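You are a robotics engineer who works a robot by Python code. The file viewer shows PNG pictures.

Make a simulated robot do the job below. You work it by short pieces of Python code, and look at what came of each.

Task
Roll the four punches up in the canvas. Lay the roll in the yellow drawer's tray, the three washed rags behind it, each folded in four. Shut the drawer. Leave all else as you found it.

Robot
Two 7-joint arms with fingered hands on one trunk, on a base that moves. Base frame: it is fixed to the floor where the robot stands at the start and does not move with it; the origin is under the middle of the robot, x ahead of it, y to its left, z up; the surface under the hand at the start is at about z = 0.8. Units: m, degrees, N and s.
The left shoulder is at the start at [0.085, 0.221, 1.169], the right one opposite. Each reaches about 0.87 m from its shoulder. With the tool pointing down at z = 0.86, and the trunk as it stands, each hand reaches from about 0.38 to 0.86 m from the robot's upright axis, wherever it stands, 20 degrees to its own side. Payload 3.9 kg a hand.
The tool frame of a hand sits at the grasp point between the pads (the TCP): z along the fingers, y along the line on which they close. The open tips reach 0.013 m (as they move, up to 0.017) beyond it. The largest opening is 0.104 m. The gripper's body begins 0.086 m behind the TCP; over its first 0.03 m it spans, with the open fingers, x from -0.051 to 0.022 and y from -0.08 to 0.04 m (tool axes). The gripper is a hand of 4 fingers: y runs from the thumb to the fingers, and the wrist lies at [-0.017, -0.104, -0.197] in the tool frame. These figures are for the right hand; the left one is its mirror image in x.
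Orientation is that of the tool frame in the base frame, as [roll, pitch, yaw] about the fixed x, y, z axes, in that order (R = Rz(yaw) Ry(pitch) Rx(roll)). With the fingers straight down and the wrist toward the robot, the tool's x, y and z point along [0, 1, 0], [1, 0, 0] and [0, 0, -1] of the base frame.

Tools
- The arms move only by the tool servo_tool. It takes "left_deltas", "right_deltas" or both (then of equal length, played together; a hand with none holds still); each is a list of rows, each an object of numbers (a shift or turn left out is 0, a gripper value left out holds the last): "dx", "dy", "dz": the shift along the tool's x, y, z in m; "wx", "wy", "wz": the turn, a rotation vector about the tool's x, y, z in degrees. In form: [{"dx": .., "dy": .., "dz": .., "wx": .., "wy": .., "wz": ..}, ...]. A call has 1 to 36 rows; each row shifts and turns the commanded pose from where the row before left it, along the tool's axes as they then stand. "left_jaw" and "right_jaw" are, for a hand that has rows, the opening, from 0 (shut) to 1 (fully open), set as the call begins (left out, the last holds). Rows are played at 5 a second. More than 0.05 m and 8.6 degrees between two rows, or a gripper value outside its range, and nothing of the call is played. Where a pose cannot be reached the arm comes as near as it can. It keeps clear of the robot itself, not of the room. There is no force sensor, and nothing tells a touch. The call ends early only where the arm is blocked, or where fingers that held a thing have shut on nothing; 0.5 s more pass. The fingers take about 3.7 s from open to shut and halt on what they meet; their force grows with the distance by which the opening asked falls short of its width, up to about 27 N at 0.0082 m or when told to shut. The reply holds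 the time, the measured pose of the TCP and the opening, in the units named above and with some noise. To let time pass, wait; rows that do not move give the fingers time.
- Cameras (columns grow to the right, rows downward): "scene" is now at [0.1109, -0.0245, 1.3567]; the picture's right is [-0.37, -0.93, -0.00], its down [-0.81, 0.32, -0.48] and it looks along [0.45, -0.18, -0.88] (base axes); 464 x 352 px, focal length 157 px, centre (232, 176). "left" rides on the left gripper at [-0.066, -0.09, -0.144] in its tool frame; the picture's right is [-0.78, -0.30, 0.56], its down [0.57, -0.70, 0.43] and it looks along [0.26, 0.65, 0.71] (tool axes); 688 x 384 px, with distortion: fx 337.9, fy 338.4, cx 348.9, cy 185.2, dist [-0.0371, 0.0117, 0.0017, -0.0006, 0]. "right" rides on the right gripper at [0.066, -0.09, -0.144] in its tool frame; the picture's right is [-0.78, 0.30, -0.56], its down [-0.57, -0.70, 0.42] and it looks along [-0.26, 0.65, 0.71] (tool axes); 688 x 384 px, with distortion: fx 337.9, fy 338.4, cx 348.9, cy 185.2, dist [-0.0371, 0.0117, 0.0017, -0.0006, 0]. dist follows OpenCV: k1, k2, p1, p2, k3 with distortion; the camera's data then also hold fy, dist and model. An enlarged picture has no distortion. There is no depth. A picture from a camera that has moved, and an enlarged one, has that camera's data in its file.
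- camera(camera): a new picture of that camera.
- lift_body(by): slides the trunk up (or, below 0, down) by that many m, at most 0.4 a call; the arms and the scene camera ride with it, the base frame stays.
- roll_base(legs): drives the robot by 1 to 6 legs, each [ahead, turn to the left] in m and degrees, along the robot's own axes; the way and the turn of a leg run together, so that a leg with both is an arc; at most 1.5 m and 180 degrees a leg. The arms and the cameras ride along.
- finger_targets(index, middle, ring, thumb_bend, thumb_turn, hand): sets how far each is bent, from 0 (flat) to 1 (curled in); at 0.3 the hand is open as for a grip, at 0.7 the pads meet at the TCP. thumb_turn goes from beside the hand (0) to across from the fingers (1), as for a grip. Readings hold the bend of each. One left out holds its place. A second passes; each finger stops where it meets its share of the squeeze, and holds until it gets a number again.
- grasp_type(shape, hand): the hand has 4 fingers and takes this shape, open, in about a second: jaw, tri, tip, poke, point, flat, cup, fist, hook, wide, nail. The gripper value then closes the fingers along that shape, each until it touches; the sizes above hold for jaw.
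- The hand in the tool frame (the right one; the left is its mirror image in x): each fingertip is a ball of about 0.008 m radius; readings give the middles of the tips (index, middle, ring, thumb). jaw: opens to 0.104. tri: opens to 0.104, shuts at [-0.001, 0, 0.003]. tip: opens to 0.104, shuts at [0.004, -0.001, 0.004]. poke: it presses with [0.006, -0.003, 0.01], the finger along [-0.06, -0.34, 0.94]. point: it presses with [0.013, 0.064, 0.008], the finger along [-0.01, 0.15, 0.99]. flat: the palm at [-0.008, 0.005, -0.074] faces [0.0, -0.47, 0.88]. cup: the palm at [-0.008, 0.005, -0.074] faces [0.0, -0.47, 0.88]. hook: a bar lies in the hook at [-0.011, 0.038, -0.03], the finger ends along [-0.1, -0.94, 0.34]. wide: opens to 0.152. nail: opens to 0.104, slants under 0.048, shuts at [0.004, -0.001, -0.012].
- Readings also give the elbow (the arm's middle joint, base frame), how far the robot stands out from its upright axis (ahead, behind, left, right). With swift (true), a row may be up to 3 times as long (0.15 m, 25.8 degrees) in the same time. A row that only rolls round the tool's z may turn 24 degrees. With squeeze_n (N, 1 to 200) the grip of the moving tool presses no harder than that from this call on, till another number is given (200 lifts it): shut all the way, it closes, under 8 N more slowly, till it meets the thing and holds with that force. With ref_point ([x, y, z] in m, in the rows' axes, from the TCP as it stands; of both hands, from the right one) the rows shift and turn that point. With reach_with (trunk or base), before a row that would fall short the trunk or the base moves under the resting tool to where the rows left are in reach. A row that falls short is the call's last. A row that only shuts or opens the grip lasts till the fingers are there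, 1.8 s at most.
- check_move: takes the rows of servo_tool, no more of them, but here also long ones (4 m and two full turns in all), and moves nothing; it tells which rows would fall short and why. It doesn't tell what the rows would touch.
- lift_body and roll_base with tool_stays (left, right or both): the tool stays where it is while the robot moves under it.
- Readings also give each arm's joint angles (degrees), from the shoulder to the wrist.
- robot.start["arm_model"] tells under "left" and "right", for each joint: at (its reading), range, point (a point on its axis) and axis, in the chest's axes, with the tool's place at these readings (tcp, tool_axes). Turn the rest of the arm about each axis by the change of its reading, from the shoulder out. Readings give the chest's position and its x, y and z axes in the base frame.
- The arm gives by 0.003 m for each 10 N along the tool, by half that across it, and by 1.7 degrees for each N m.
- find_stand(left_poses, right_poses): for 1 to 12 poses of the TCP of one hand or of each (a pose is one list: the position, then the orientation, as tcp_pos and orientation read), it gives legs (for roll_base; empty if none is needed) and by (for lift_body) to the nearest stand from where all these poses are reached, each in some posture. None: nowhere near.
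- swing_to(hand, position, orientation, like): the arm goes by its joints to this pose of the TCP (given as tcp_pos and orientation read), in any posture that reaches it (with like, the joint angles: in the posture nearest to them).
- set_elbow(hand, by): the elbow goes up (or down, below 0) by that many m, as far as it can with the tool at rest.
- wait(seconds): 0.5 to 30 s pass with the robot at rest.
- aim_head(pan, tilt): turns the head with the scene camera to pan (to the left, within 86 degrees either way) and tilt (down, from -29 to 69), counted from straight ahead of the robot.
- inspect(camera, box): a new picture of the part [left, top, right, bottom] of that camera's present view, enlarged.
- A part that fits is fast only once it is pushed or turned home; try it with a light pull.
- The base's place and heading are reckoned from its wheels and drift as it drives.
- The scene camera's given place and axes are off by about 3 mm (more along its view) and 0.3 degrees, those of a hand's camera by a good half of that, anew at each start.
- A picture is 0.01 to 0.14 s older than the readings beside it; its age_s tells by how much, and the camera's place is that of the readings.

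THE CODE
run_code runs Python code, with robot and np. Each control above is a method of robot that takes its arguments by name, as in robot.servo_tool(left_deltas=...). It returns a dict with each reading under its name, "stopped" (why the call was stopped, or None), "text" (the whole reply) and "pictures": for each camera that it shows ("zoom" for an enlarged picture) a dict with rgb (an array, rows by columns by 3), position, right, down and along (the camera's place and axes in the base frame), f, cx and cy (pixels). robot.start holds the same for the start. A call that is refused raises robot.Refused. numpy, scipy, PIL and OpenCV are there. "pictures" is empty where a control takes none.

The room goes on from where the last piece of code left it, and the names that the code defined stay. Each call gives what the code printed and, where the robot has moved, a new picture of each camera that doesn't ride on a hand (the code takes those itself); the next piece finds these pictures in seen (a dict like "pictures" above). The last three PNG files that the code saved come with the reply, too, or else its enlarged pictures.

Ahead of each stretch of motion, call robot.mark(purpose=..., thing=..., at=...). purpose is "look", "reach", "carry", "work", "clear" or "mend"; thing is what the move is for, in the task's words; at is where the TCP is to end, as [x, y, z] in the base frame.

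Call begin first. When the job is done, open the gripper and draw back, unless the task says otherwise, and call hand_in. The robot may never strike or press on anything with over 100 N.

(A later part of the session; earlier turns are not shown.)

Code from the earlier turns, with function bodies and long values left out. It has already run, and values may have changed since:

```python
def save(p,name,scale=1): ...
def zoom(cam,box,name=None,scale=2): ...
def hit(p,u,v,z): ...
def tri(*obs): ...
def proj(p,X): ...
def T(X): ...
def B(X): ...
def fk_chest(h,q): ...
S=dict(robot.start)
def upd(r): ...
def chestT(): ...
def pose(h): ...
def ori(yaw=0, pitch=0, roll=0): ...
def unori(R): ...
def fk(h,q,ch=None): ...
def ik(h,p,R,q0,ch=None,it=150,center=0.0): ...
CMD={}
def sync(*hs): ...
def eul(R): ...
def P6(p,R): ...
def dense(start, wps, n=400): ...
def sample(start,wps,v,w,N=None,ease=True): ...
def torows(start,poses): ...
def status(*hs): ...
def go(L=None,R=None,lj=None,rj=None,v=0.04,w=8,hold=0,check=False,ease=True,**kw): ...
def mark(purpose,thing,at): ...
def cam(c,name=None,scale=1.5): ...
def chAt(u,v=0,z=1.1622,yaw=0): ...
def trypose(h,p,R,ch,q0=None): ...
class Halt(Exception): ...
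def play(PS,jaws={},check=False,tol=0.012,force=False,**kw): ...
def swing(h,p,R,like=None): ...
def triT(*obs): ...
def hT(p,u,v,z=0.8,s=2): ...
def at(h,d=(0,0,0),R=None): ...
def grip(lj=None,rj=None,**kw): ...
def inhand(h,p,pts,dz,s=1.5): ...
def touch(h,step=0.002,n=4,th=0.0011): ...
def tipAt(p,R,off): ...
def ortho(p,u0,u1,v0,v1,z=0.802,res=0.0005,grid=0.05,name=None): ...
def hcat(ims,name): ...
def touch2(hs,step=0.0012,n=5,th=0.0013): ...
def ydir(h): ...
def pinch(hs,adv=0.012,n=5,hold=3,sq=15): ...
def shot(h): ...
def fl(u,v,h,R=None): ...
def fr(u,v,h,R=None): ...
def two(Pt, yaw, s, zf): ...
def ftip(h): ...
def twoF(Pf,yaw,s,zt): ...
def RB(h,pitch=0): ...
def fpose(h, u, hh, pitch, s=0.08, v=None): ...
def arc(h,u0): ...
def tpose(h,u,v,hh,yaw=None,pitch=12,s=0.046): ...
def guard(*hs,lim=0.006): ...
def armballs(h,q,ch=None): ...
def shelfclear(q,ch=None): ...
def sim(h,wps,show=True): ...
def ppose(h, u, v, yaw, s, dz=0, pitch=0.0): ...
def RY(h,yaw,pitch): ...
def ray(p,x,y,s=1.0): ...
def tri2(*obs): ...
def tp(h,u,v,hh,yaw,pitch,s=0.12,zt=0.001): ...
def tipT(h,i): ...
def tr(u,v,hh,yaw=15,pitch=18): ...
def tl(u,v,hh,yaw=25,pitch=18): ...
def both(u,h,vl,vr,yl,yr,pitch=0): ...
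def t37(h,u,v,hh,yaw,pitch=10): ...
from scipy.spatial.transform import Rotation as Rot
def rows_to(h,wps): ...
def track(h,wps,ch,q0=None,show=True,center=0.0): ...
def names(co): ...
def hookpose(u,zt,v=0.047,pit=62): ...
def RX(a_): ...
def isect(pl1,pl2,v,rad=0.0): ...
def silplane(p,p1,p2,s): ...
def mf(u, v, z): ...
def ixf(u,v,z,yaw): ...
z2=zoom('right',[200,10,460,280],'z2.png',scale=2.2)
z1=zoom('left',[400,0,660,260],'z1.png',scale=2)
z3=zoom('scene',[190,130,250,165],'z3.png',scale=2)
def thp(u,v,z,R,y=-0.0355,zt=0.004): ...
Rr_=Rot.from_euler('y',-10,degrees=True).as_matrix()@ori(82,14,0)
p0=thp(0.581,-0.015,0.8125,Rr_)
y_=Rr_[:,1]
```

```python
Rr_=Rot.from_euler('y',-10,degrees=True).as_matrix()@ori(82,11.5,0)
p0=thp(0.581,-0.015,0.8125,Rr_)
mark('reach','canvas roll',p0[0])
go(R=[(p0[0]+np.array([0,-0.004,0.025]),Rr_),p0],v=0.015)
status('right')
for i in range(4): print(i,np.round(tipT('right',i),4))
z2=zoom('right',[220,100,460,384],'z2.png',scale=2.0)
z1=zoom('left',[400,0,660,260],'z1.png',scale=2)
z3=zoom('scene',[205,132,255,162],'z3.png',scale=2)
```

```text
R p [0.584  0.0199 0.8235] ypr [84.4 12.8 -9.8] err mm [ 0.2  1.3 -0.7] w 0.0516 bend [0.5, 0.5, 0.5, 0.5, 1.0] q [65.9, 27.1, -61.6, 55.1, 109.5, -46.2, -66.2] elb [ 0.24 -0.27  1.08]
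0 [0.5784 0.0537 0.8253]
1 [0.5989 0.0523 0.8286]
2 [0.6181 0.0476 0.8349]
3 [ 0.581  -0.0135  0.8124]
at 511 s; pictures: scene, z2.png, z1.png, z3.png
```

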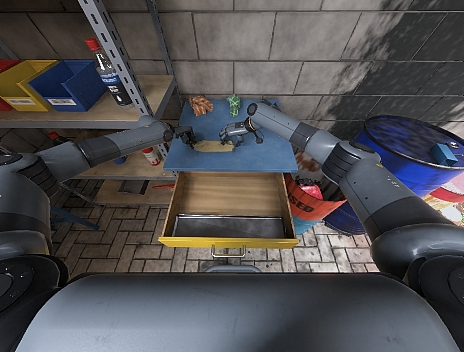

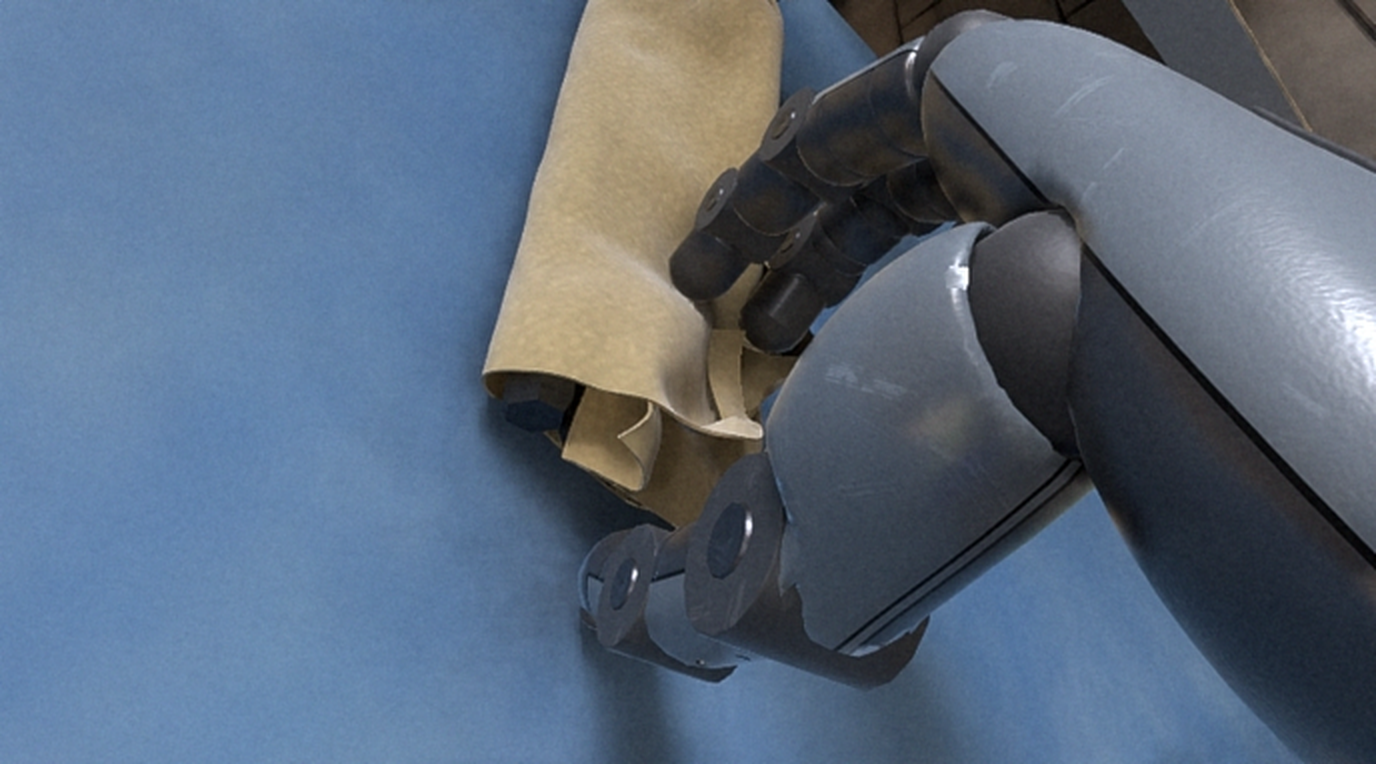

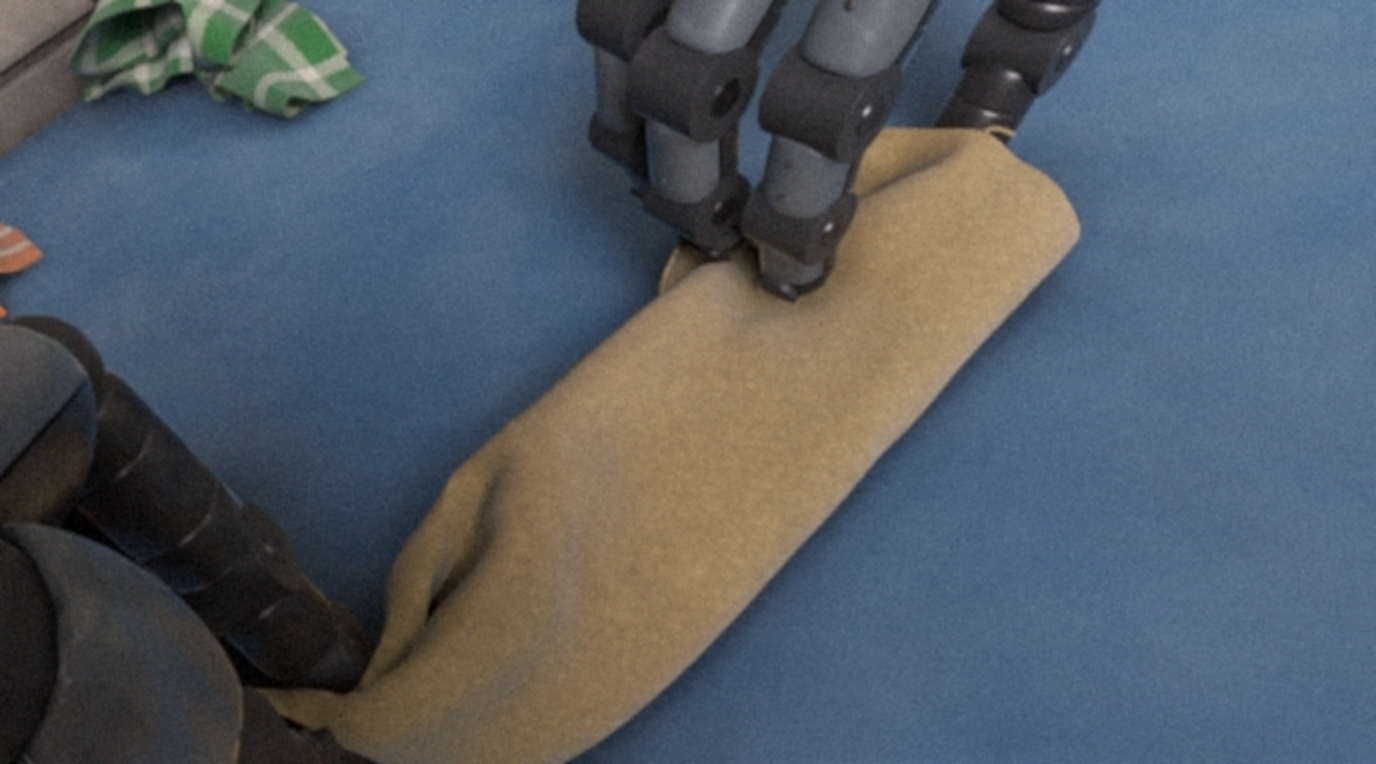

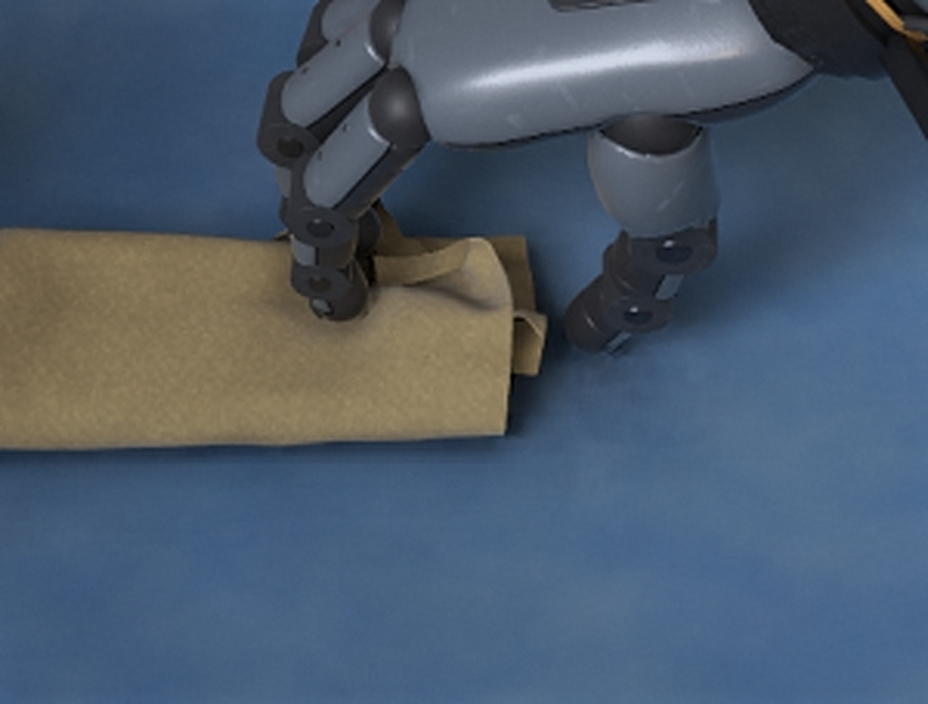

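```python
y_=CMD['right'][1][:,1]
mark('reach','canvas roll',CMD['right'][0]+y_*0.026)
play({'right':[at('right',y_*0.026*min(1,(i+1)/9)) for i in range(12)]},{'right':0},squeeze_n=25)
status()
F=np.array(S['right_fingertips']); print(F, np.linalg.norm(F[0]-F[3]), np.linalg.norm(F[1]-F[3]))
z2=zoom('right',[220,100,460,384],'z2.png',scale=2.0)
z1=zoom('left',[400,0,660,260],'z1.png',scale=2)
z3=zoom('scene',[205,132,255,162],'z3.png',scale=2)
```

```text
L p [0.5698 0.2002 0.8277] ypr [-21.3   5.8 -15. ] err mm [-0.2  0.2 -0.3] w 0.0 bend [0.7, 0.7, 0.72, 0.7, 1.0] q [58.8, 60.3, -73.3, 85.0, 85.2, -27.0, 17.0] elb [0.17 0.42 1.11]
R p [0.5863 0.0449 0.8298] ypr [84.3 12.7 -9.8] err mm [-0.   1.  -0.1] w 0.0 bend [0.7, 0.71, 0.72, 0.7, 1.0] q [67.7, 23.5, -61.7, 52.2, 108.2, -46.0, -64.7] elb [ 0.25 -0.25  1.08]
[[ 0.0077  0.0023  0.0044]
 [-0.0113  0.0008  0.0048]
 [-0.0293 -0.0002  0.001 ]
 [-0.0003 -0.0097  0.0047]] 0.014425324953012325 0.015207235120165665
at 514 s; pictures: scene, z2.png, z1.png, z3.png
```

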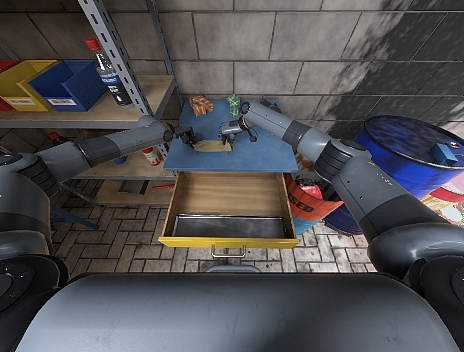

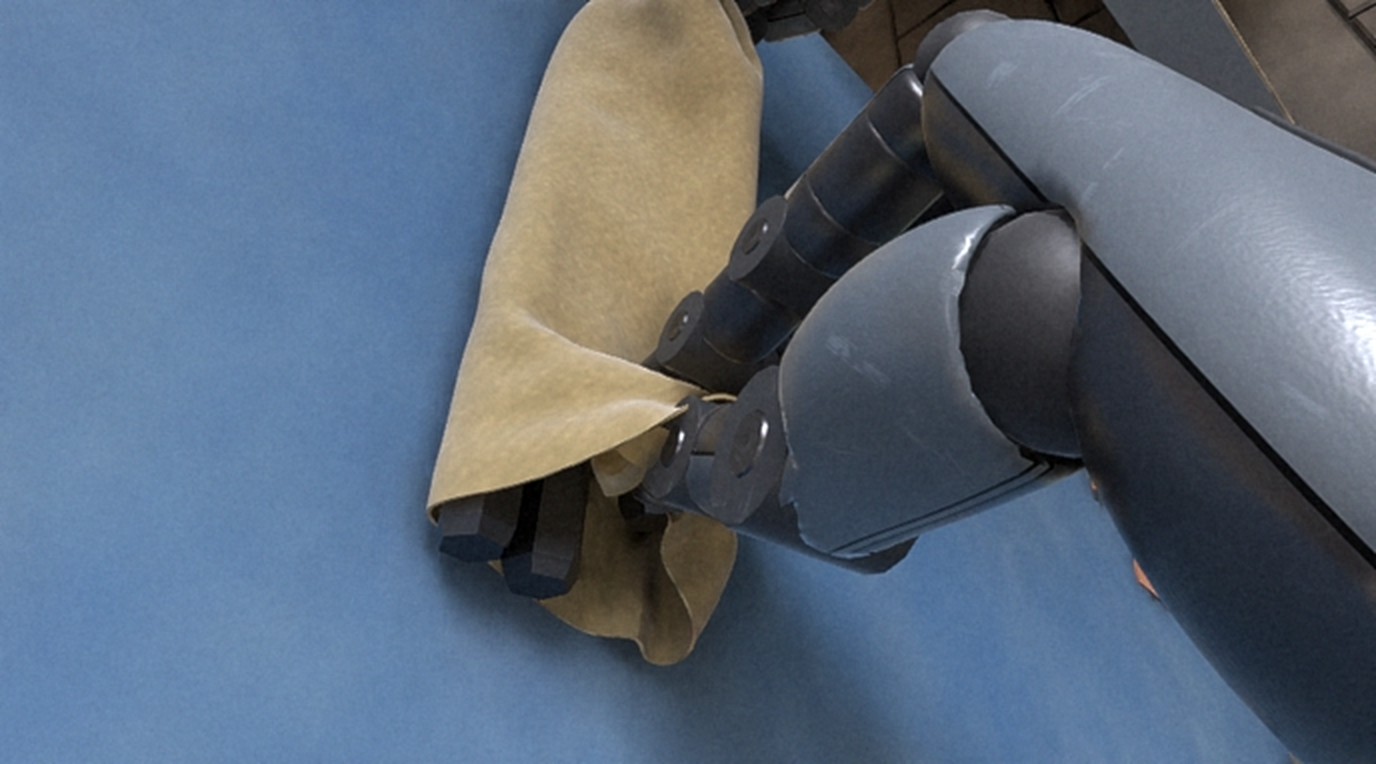

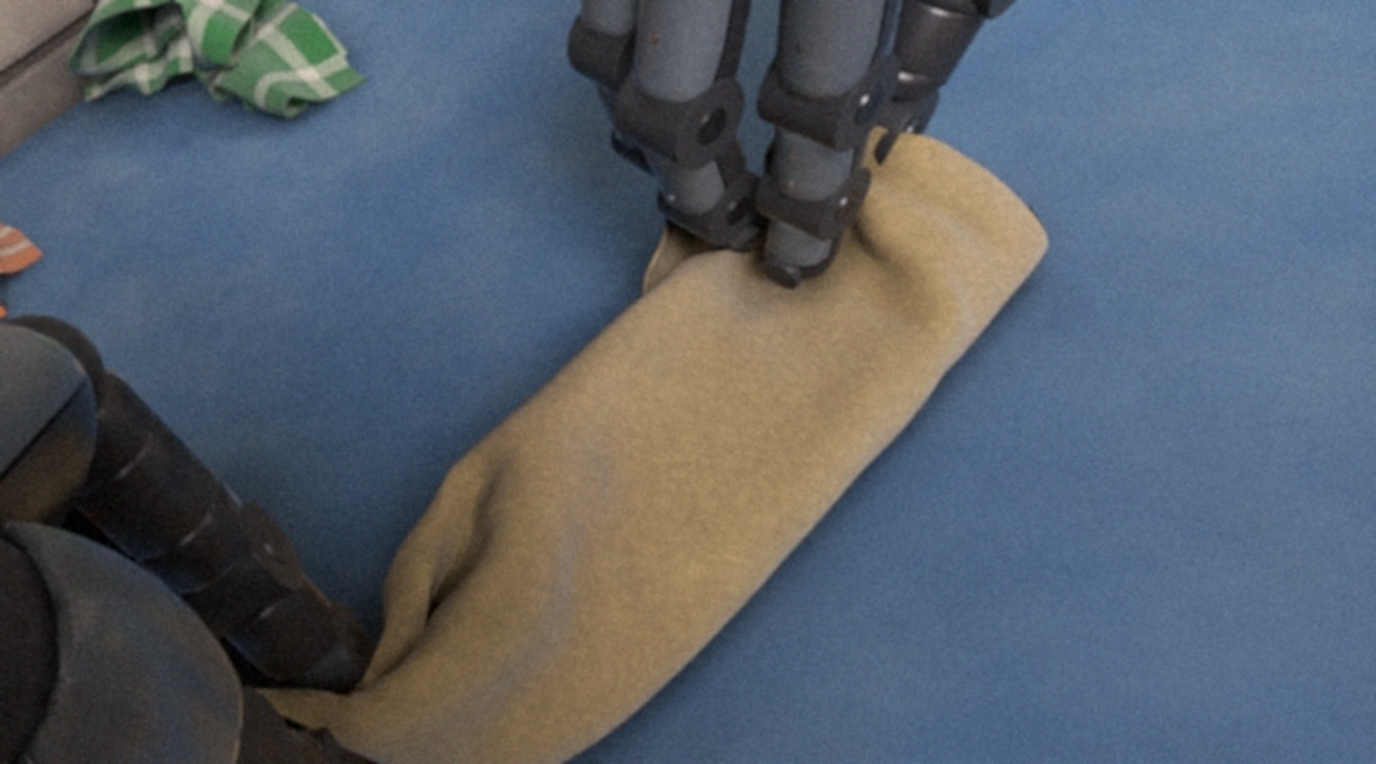

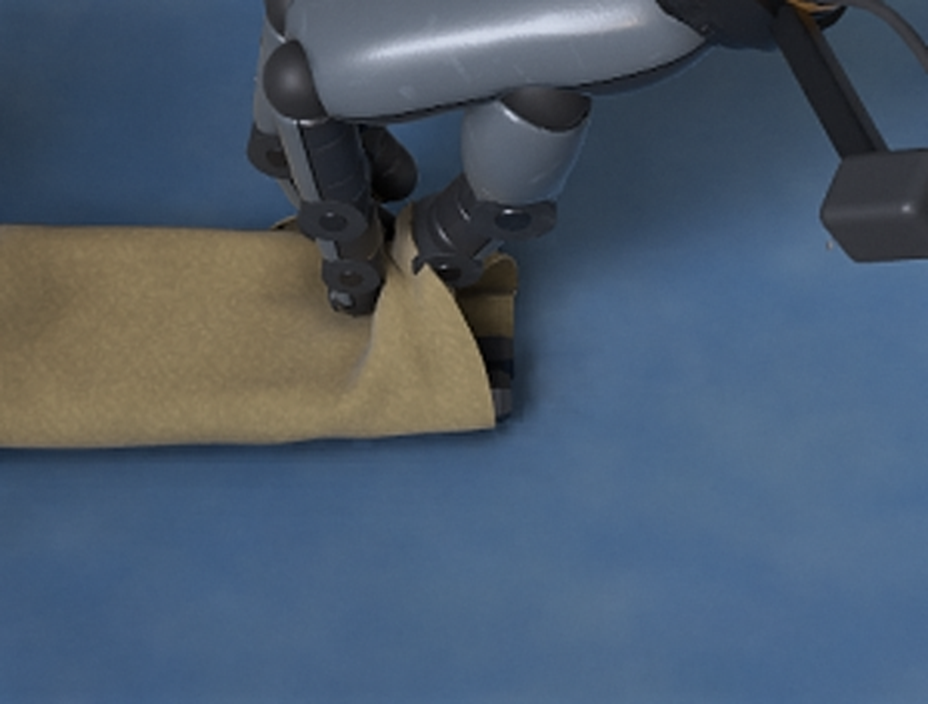

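```python
mark('carry','canvas roll',(0.580,0.042,0.880))
go(R=(np.array([0.580,0.042,0.880]),Rr_),L=at('left',(0.003,-0.010,0.0)),v=0.007)
status()
F=np.array(S['right_fingertips']); print(np.linalg.norm(F[0]-F[3]), np.linalg.norm(F[1]-F[3]))
z2=zoom('right',[220,100,460,384],'z2.png',scale=2.0)
z1=zoom('left',[380,0,680,290],'z1.png',scale=2)
z3=zoom('scene',[185,125,255,165],'z3.png',scale=2)
```

```text
L p [0.5732 0.1904 0.8278] ypr [-21.3   5.8 -15. ] err mm [ 0.2  0.4 -0.2] w 0.0 bend [0.7, 0.7, 0.72, 0.7, 1.0] q [59.3, 59.1, -73.6, 84.6, 83.5, -27.1, 18.9] elb [0.17 0.42 1.11]
R p [0.5805 0.0435 0.8781] ypr [84.4 12.8 -9.8] err mm [ 0.5  1.5 -1.9] w 0.0 bend [0.7, 0.71, 0.72, 0.7, 1.0] q [70.5, 30.3, -63.9, 62.7, 108.1, -45.6, -56.7] elb [ 0.25 -0.28  1.1 ]
0.014425324953012325 0.015207235120165665
at 517 s; pictures: scene, z2.png, z1.png, z3.png
```

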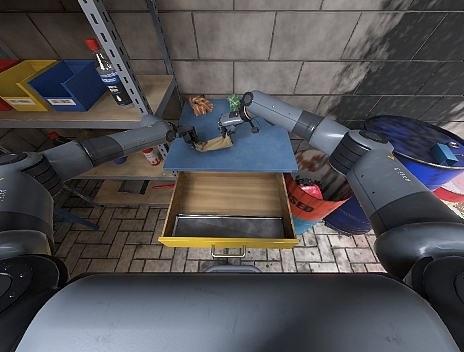

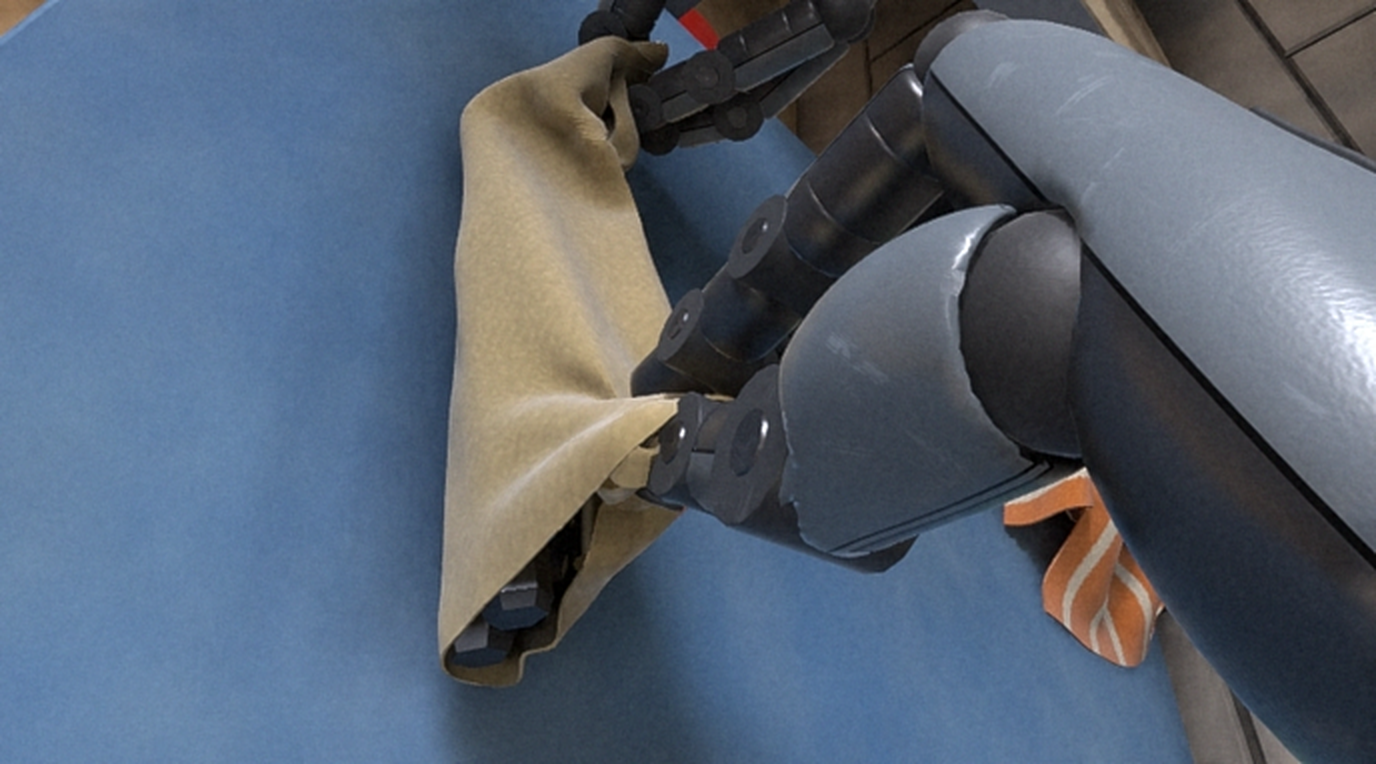

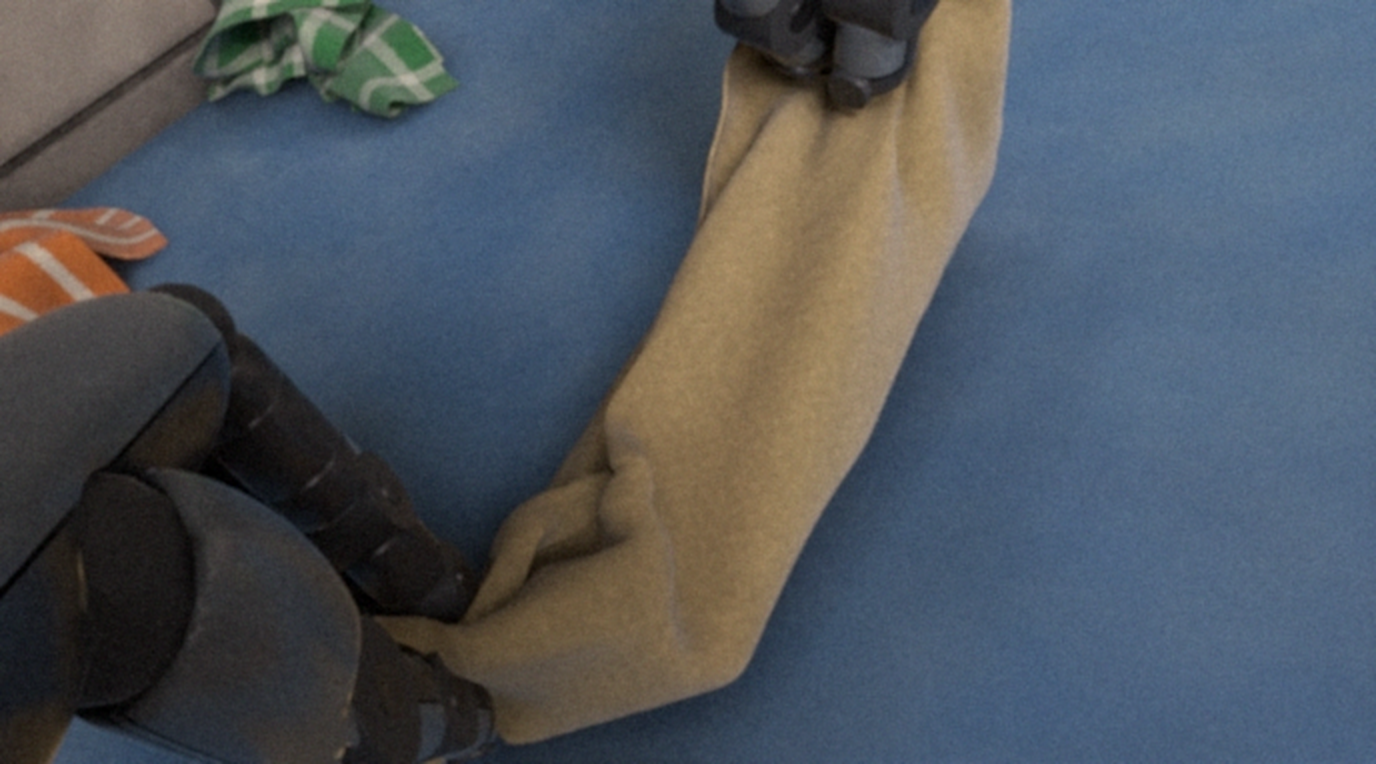

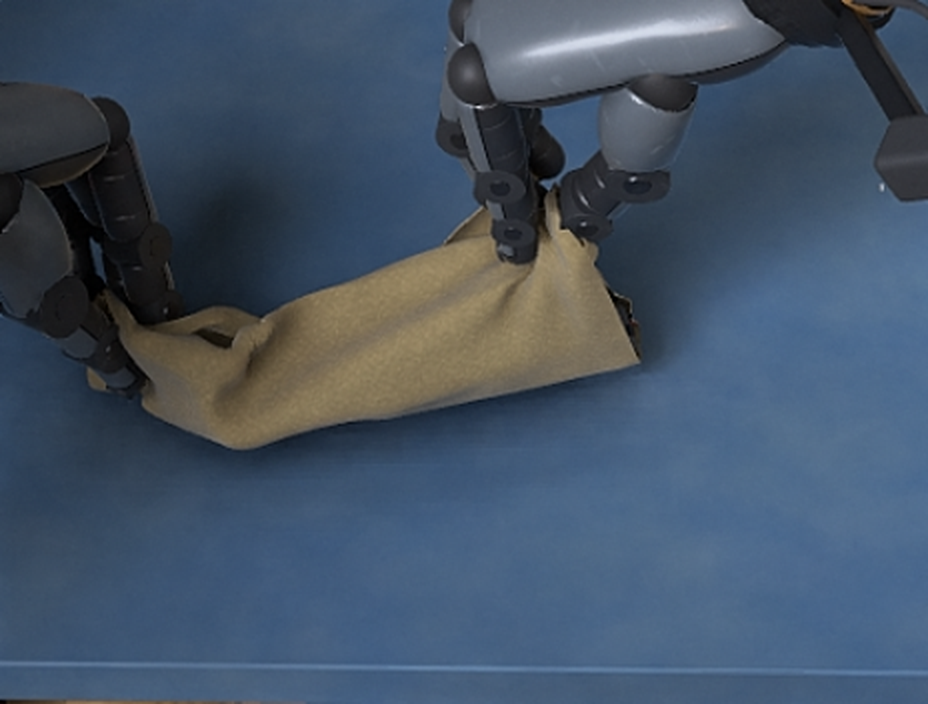

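```python
mark('carry','canvas roll',(0.574,0.050,0.912))
go(R=(np.array([0.574,0.050,0.912]),Rr_),v=0.008)
status()
F=np.array(S['right_fingertips']); print(np.linalg.norm(F[0]-F[3]), np.linalg.norm(F[1]-F[3]))
z2=zoom('right',[220,100,460,384],'z2.png',scale=2.0)
z1=zoom('left',[380,0,680,290],'z1.png',scale=2)
z3=zoom('scene',[185,120,255,165],'z3.png',scale=2)
```

```text
L p [0.5731 0.1907 0.8276] ypr [-21.3   5.8 -15. ] err mm [ 0.1  0.7 -0.4] w 0.0 bend [0.7, 0.7, 0.72, 0.7, 1.0] q [59.3, 59.1, -73.6, 84.6, 83.5, -27.1, 18.9] elb [0.17 0.42 1.11]
R p [0.5743 0.0514 0.91  ] ypr [ 84.5  12.8 -10. ] err mm [ 0.3  1.4 -2. ] w 0.0 bend [0.7, 0.71, 0.72, 0.7, 1.0] q [72.4, 32.7, -63.9, 67.7, 106.6, -45.9, -51.2] elb [ 0.25 -0.29  1.12]
0.014425324953012325 0.015207235120165665
at 519 s; pictures: scene, z2.png, z1.png, z3.png
```

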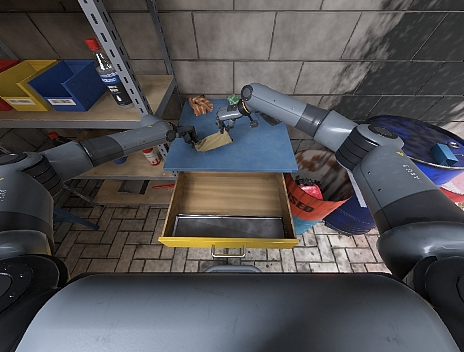

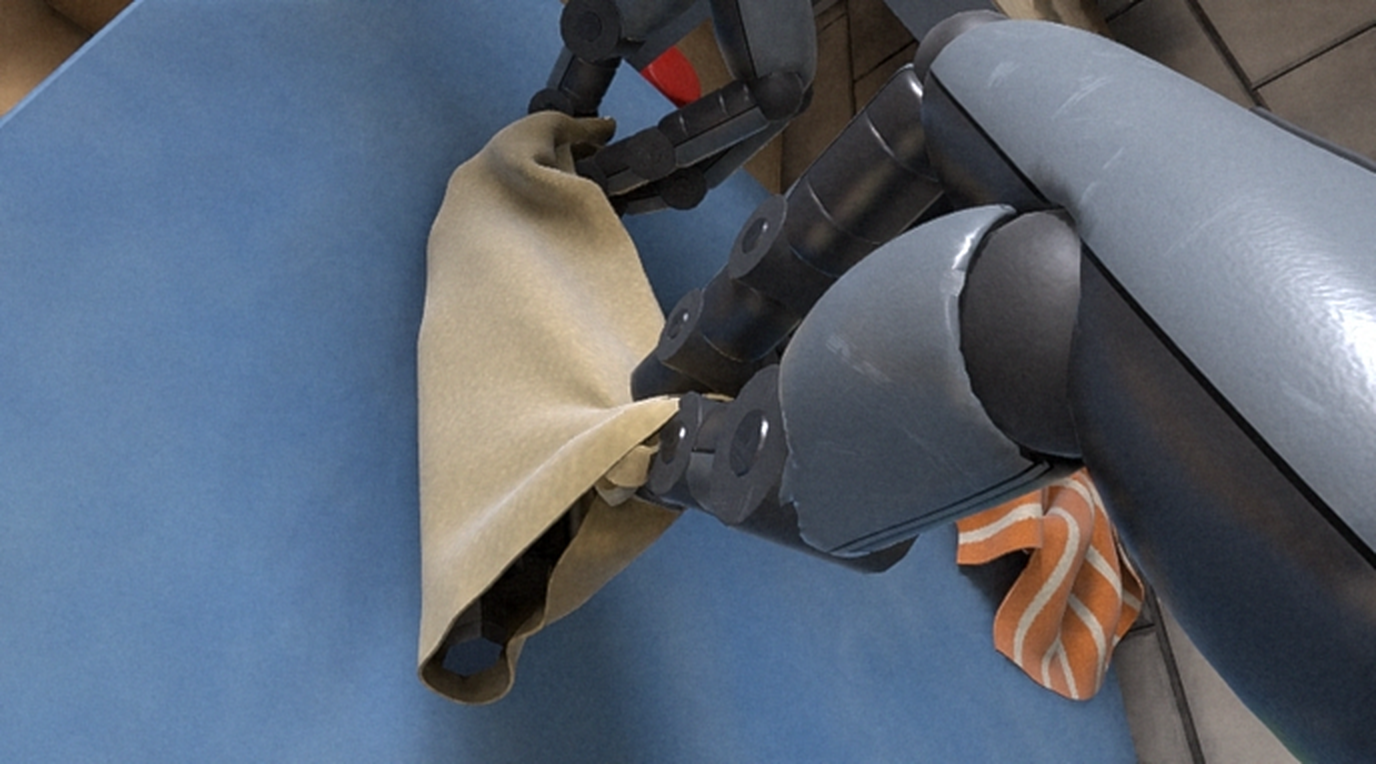

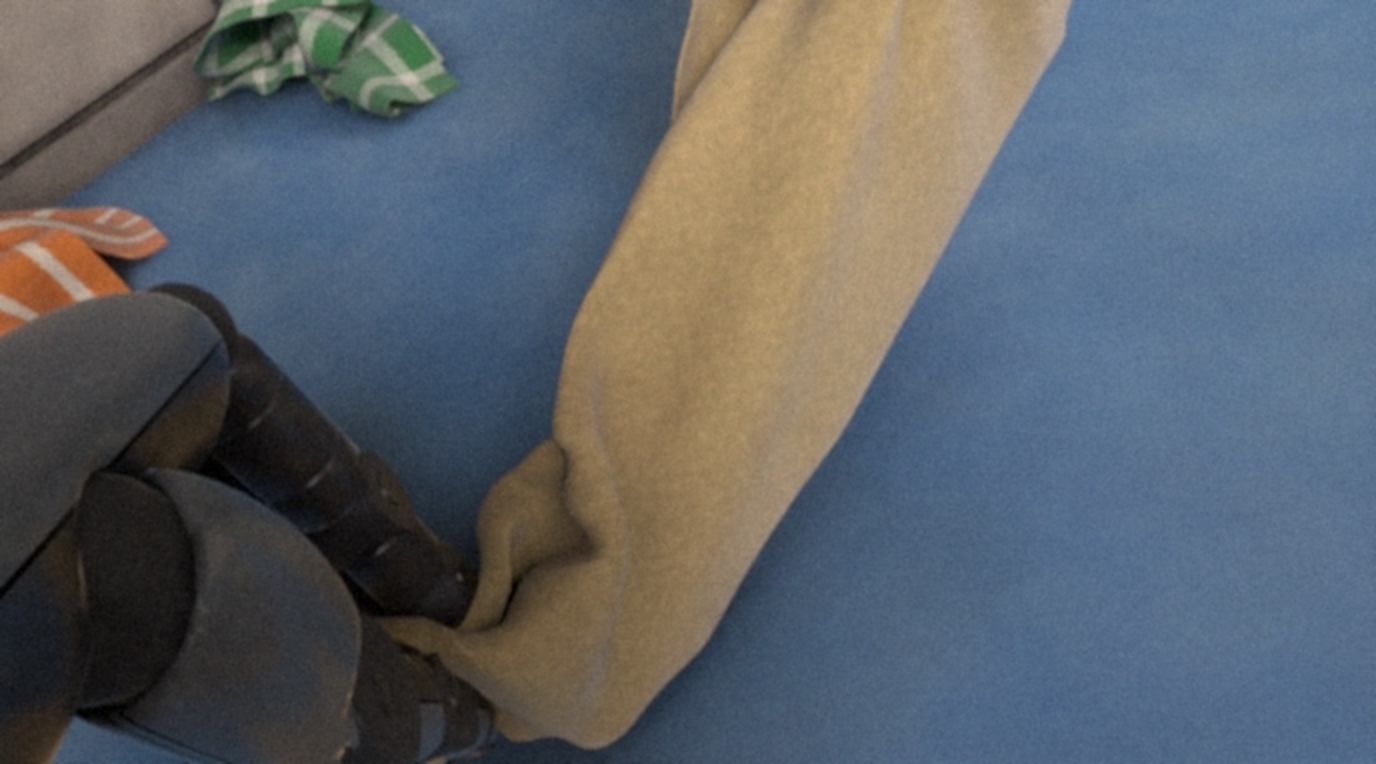

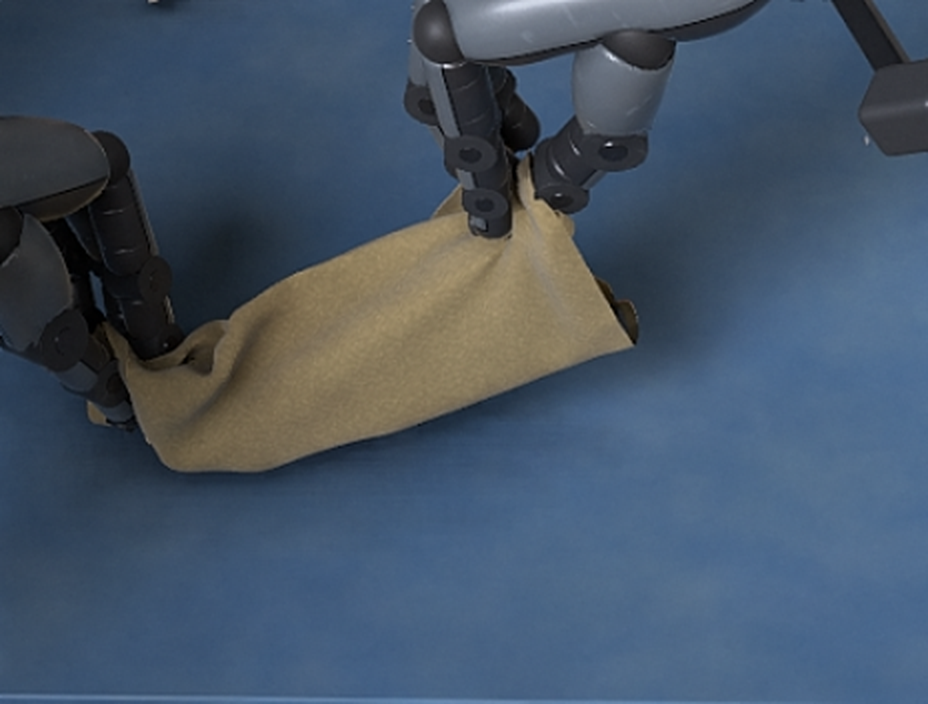

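```python
ps=zoom('scene',[150,160,310,260],'z3.png',scale=2)
ortho(ps,0.08,0.48,-0.28,0.30,z=0.70,res=0.0005,grid=0.05,name='o.png')
RLc=CMD['left'][1]; Rr2=ori(78,12,0); RL2=RX(-16)@ori(-35,0,0)
WL=[(np.array([0.565,0.196,0.872]),RLc),(np.array([0.42,0.16,0.875]),RLc),(np.array([0.26,0.125,0.83]),RL2),(np.array([0.215,0.115,0.775]),RL2),(np.array([0.212,0.115,0.715]),RL2)]
WR=[(np.array([0.565,0.048,0.930]),Rr_),(np.array([0.42,0.012,0.933]),Rr_),(np.array([0.26,-0.023,0.888]),Rr2),(np.array([0.215,-0.033,0.833]),Rr2),(np.array([0.212,-0.04,0.725]),Rr2)]
c=go(L=WL,R=WR,v=0.03,check=True)
sim('left',WL); sim('right',WR)
```

```text
19 rows: ok
left min shelf clearance 0.042 max err 0.000 q [ -1.  72. -64. 126. -16. -18.  72.] elb [-0.04  0.49  1.04] wr [0.14 0.24 0.88]
right min shelf clearance 0.000 max err 0.054 q [ 31.  68. -86. 129.  28. -16.  11.] elb [ 0.08 -0.47  1.06] wr [ 0.2  -0.18  0.9 ]
at 519 s; pictures: scene, z3.png, o.png
```

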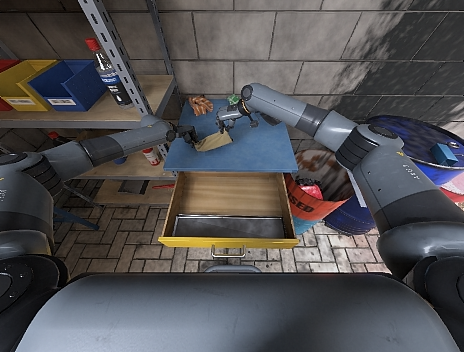

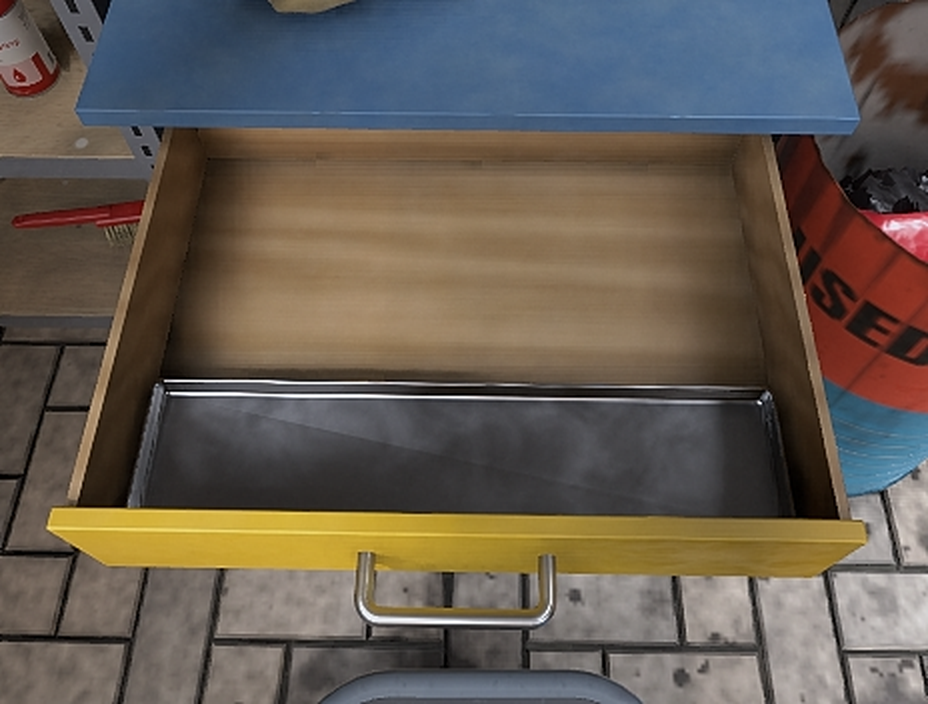

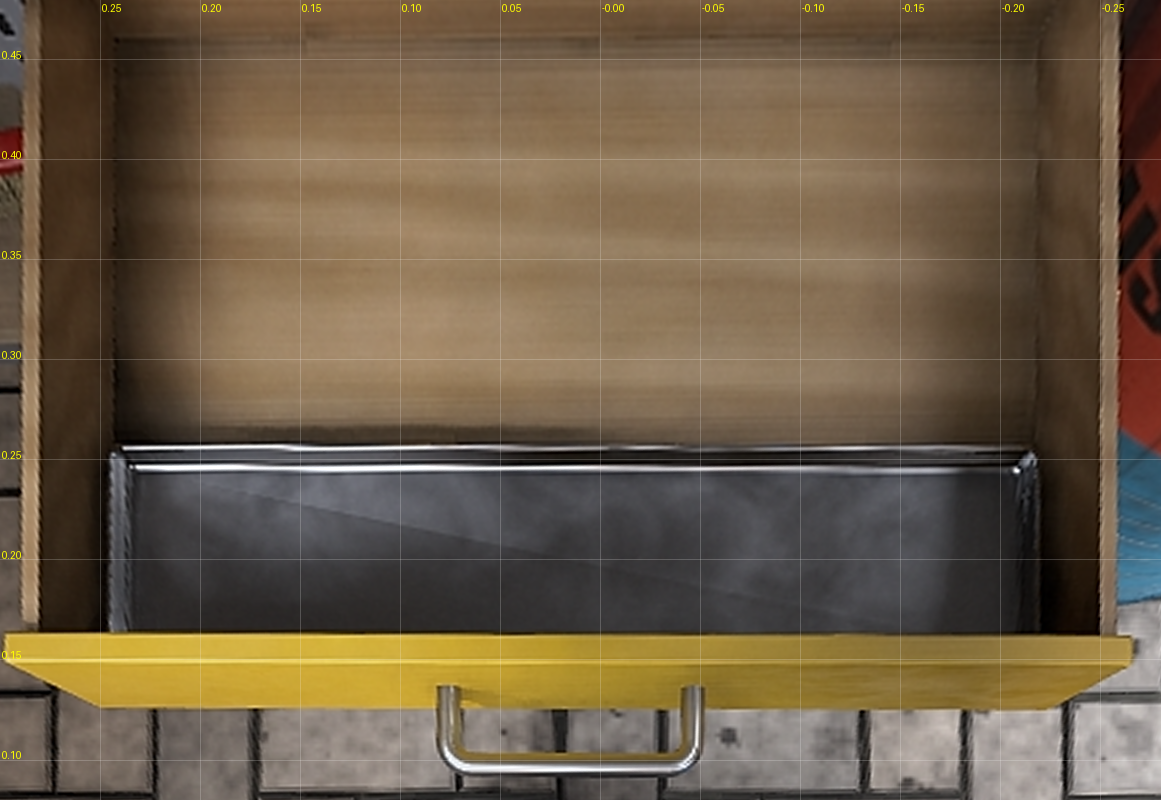

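```python
def two(u,vL,zL,dz=0.058,dv=0.148): return np.array([u,vL,zL]),np.array([u,vL-dv,zL+dz])
pts=[two(0.565,0.196,0.872),two(0.42,0.16,0.872),two(0.36,0.14,0.835),two(0.30,0.12,0.785),two(0.24,0.10,0.772),two(0.208,0.095,0.765)]
RLs=[RLc,RLc,RLc,RL2,RL2,RL2]; RRs=[Rr_,Rr_,Rr2,Rr2,Rr2,Rr2]
WL=[(p[0],R) for p,R in zip(pts,RLs)]; WR=[(p[1],R) for p,R in zip(pts,RRs)]
track('right',WR+[(np.array([0.208,-0.058,0.725]),Rr2)],chestT(),center=0.01)
track('left',WL+[(np.array([0.208,0.10,0.715]),RL2)],chestT(),center=0.01)
c=go(L=WL,R=WR,v=0.03,check=True)
print([ (j['range']) for j in robot.start['arm_model']['right']['joints']] if 'joints' in robot.start['arm_model']['right'] else robot.start['arm_model']['right'].keys())
```

```text
r [0.56 0.05 0.93] err 0.000 q [ 71.  35. -61.  74. 102. -47. -46.] elb [ 0.25 -0.3   1.12] wr [ 0.53 -0.09  1.1 ] 
r [0.42 0.01 0.93] err 0.000 q [ 54.  57. -57. 117.  82. -43. -21.] elb [ 0.18 -0.41  1.1 ] wr [ 0.39 -0.13  1.1 ] 
r [ 0.36 -0.01  0.89] err 0.000 q [ 45.  62. -56. 125.  81. -42. -13.] elb [ 0.14 -0.44  1.08] wr [ 0.35 -0.15  1.06] 
r [ 0.3  -0.03  0.84] err 0.000 q [ 33.  66. -57. 134.  69. -37. -11.] elb [ 0.1  -0.46  1.06] wr [ 0.29 -0.17  1.01] 
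r [ 0.24 -0.05  0.83] err 0.009 q [ 21.  73. -56. 142.  60. -34.  -9.] elb [ 0.05 -0.49  1.07] wr [ 0.23 -0.19  1.  ] 
r [ 0.21 -0.05  0.82] err 0.048 q [ 13.  75. -54. 142.  54. -33.  -8.] elb [ 0.02 -0.49  1.07] wr [ 0.21 -0.22  0.98] 
r [ 0.21 -0.06  0.72] err 0.021 q [ 10.  66. -62. 132.  50. -27. -18.] elb [ 0.01 -0.47  1.02] wr [ 0.19 -0.2   0.9 ] 
l [0.56 0.2  0.87] err 0.000 q [ 58.  64. -68.  91.  82. -32.  21.] elb [0.16 0.44 1.12] wr [0.47 0.3  1.05] clr 0.043
l [0.42 0.16 0.87] err 0.000 q [ 38.  79. -60. 125.  49. -32.  52.] elb [0.07 0.49 1.12] wr [0.33 0.27 1.05] clr 0.065
l [0.36 0.14 0.84] err 0.000 q [ 24.  78. -56. 132.  30. -34.  62.] elb [0.04 0.49 1.09] wr [0.27 0.25 1.01] clr 0.206
l [0.3  0.12 0.78] err 0.000 q [ 15.  76. -60. 131.  19. -24.  53.] elb [0.01 0.49 1.07] wr [0.22 0.25 0.95] clr 0.263
l [0.24 0.1  0.77] err 0.000 q [  2.  73. -58. 136.   5. -27.  57.] elb [-0.03  0.49  1.05] wr [0.16 0.23 0.94] clr 0.318
l [0.21 0.1  0.76] err 0.000 q [ -5.  72. -57. 138.  -3. -27.  59.] elb [-0.06  0.49  1.05] wr [0.13 0.22 0.93] clr 0.381
l [0.21 0.1  0.72] err 0.000 q [ -7.  66. -59. 128.  -8. -22.  59.] elb [-0.06  0.48  1.02] wr [0.13 0.23 0.88] clr 0.395
16 rows: ok
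dict_keys(['at', 'range', 'point', 'axis', 'slides', 'tcp', 'tool_axes'])
at 519 s; pictures: scene
```

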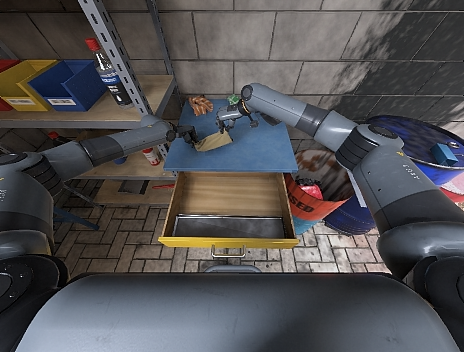

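```python
pts=[two(0.568,0.196,0.872),two(0.50,0.18,0.876)]
mark('carry','canvas roll',(0.208,-0.055,0.73))
go(L=[(pts[0][0],RLc)],R=[(pts[0][1],Rr_)],v=0.012)
status()
F=np.array(S['right_fingertips']); print(np.linalg.norm(F[0]-F[3]), np.linalg.norm(F[1]-F[3]))
z2=zoom('right',[220,100,460,384],'z2.png',scale=2.0)
z1=cam('left','z1.png')
z3=zoom('scene',[180,115,255,165],'z3.png',scale=2)
```

```text
L p [0.5689 0.1959 0.8715] ypr [-21.3   5.8 -15. ] err mm [ 0.9 -0.1 -0.5] w 0.0 bend [0.7, 0.7, 0.72, 0.7, 1.0] q [61.4, 63.8, -71.8, 89.8, 84.6, -30.6, 20.6] elb [0.16 0.43 1.13]
R p [0.5689 0.0489 0.9279] ypr [84.3 12.8 -9.7] err mm [ 0.9  0.9 -2.1] w 0.0 bend [0.7, 0.71, 0.72, 0.7, 1.0] q [73.9, 35.6, -65.2, 71.5, 107.6, -45.5, -48.6] elb [ 0.25 -0.3   1.13]
0.014425324953012325 0.015207235120165665
at 521 s; pictures: scene, z2.png, z1.png, z3.png
```

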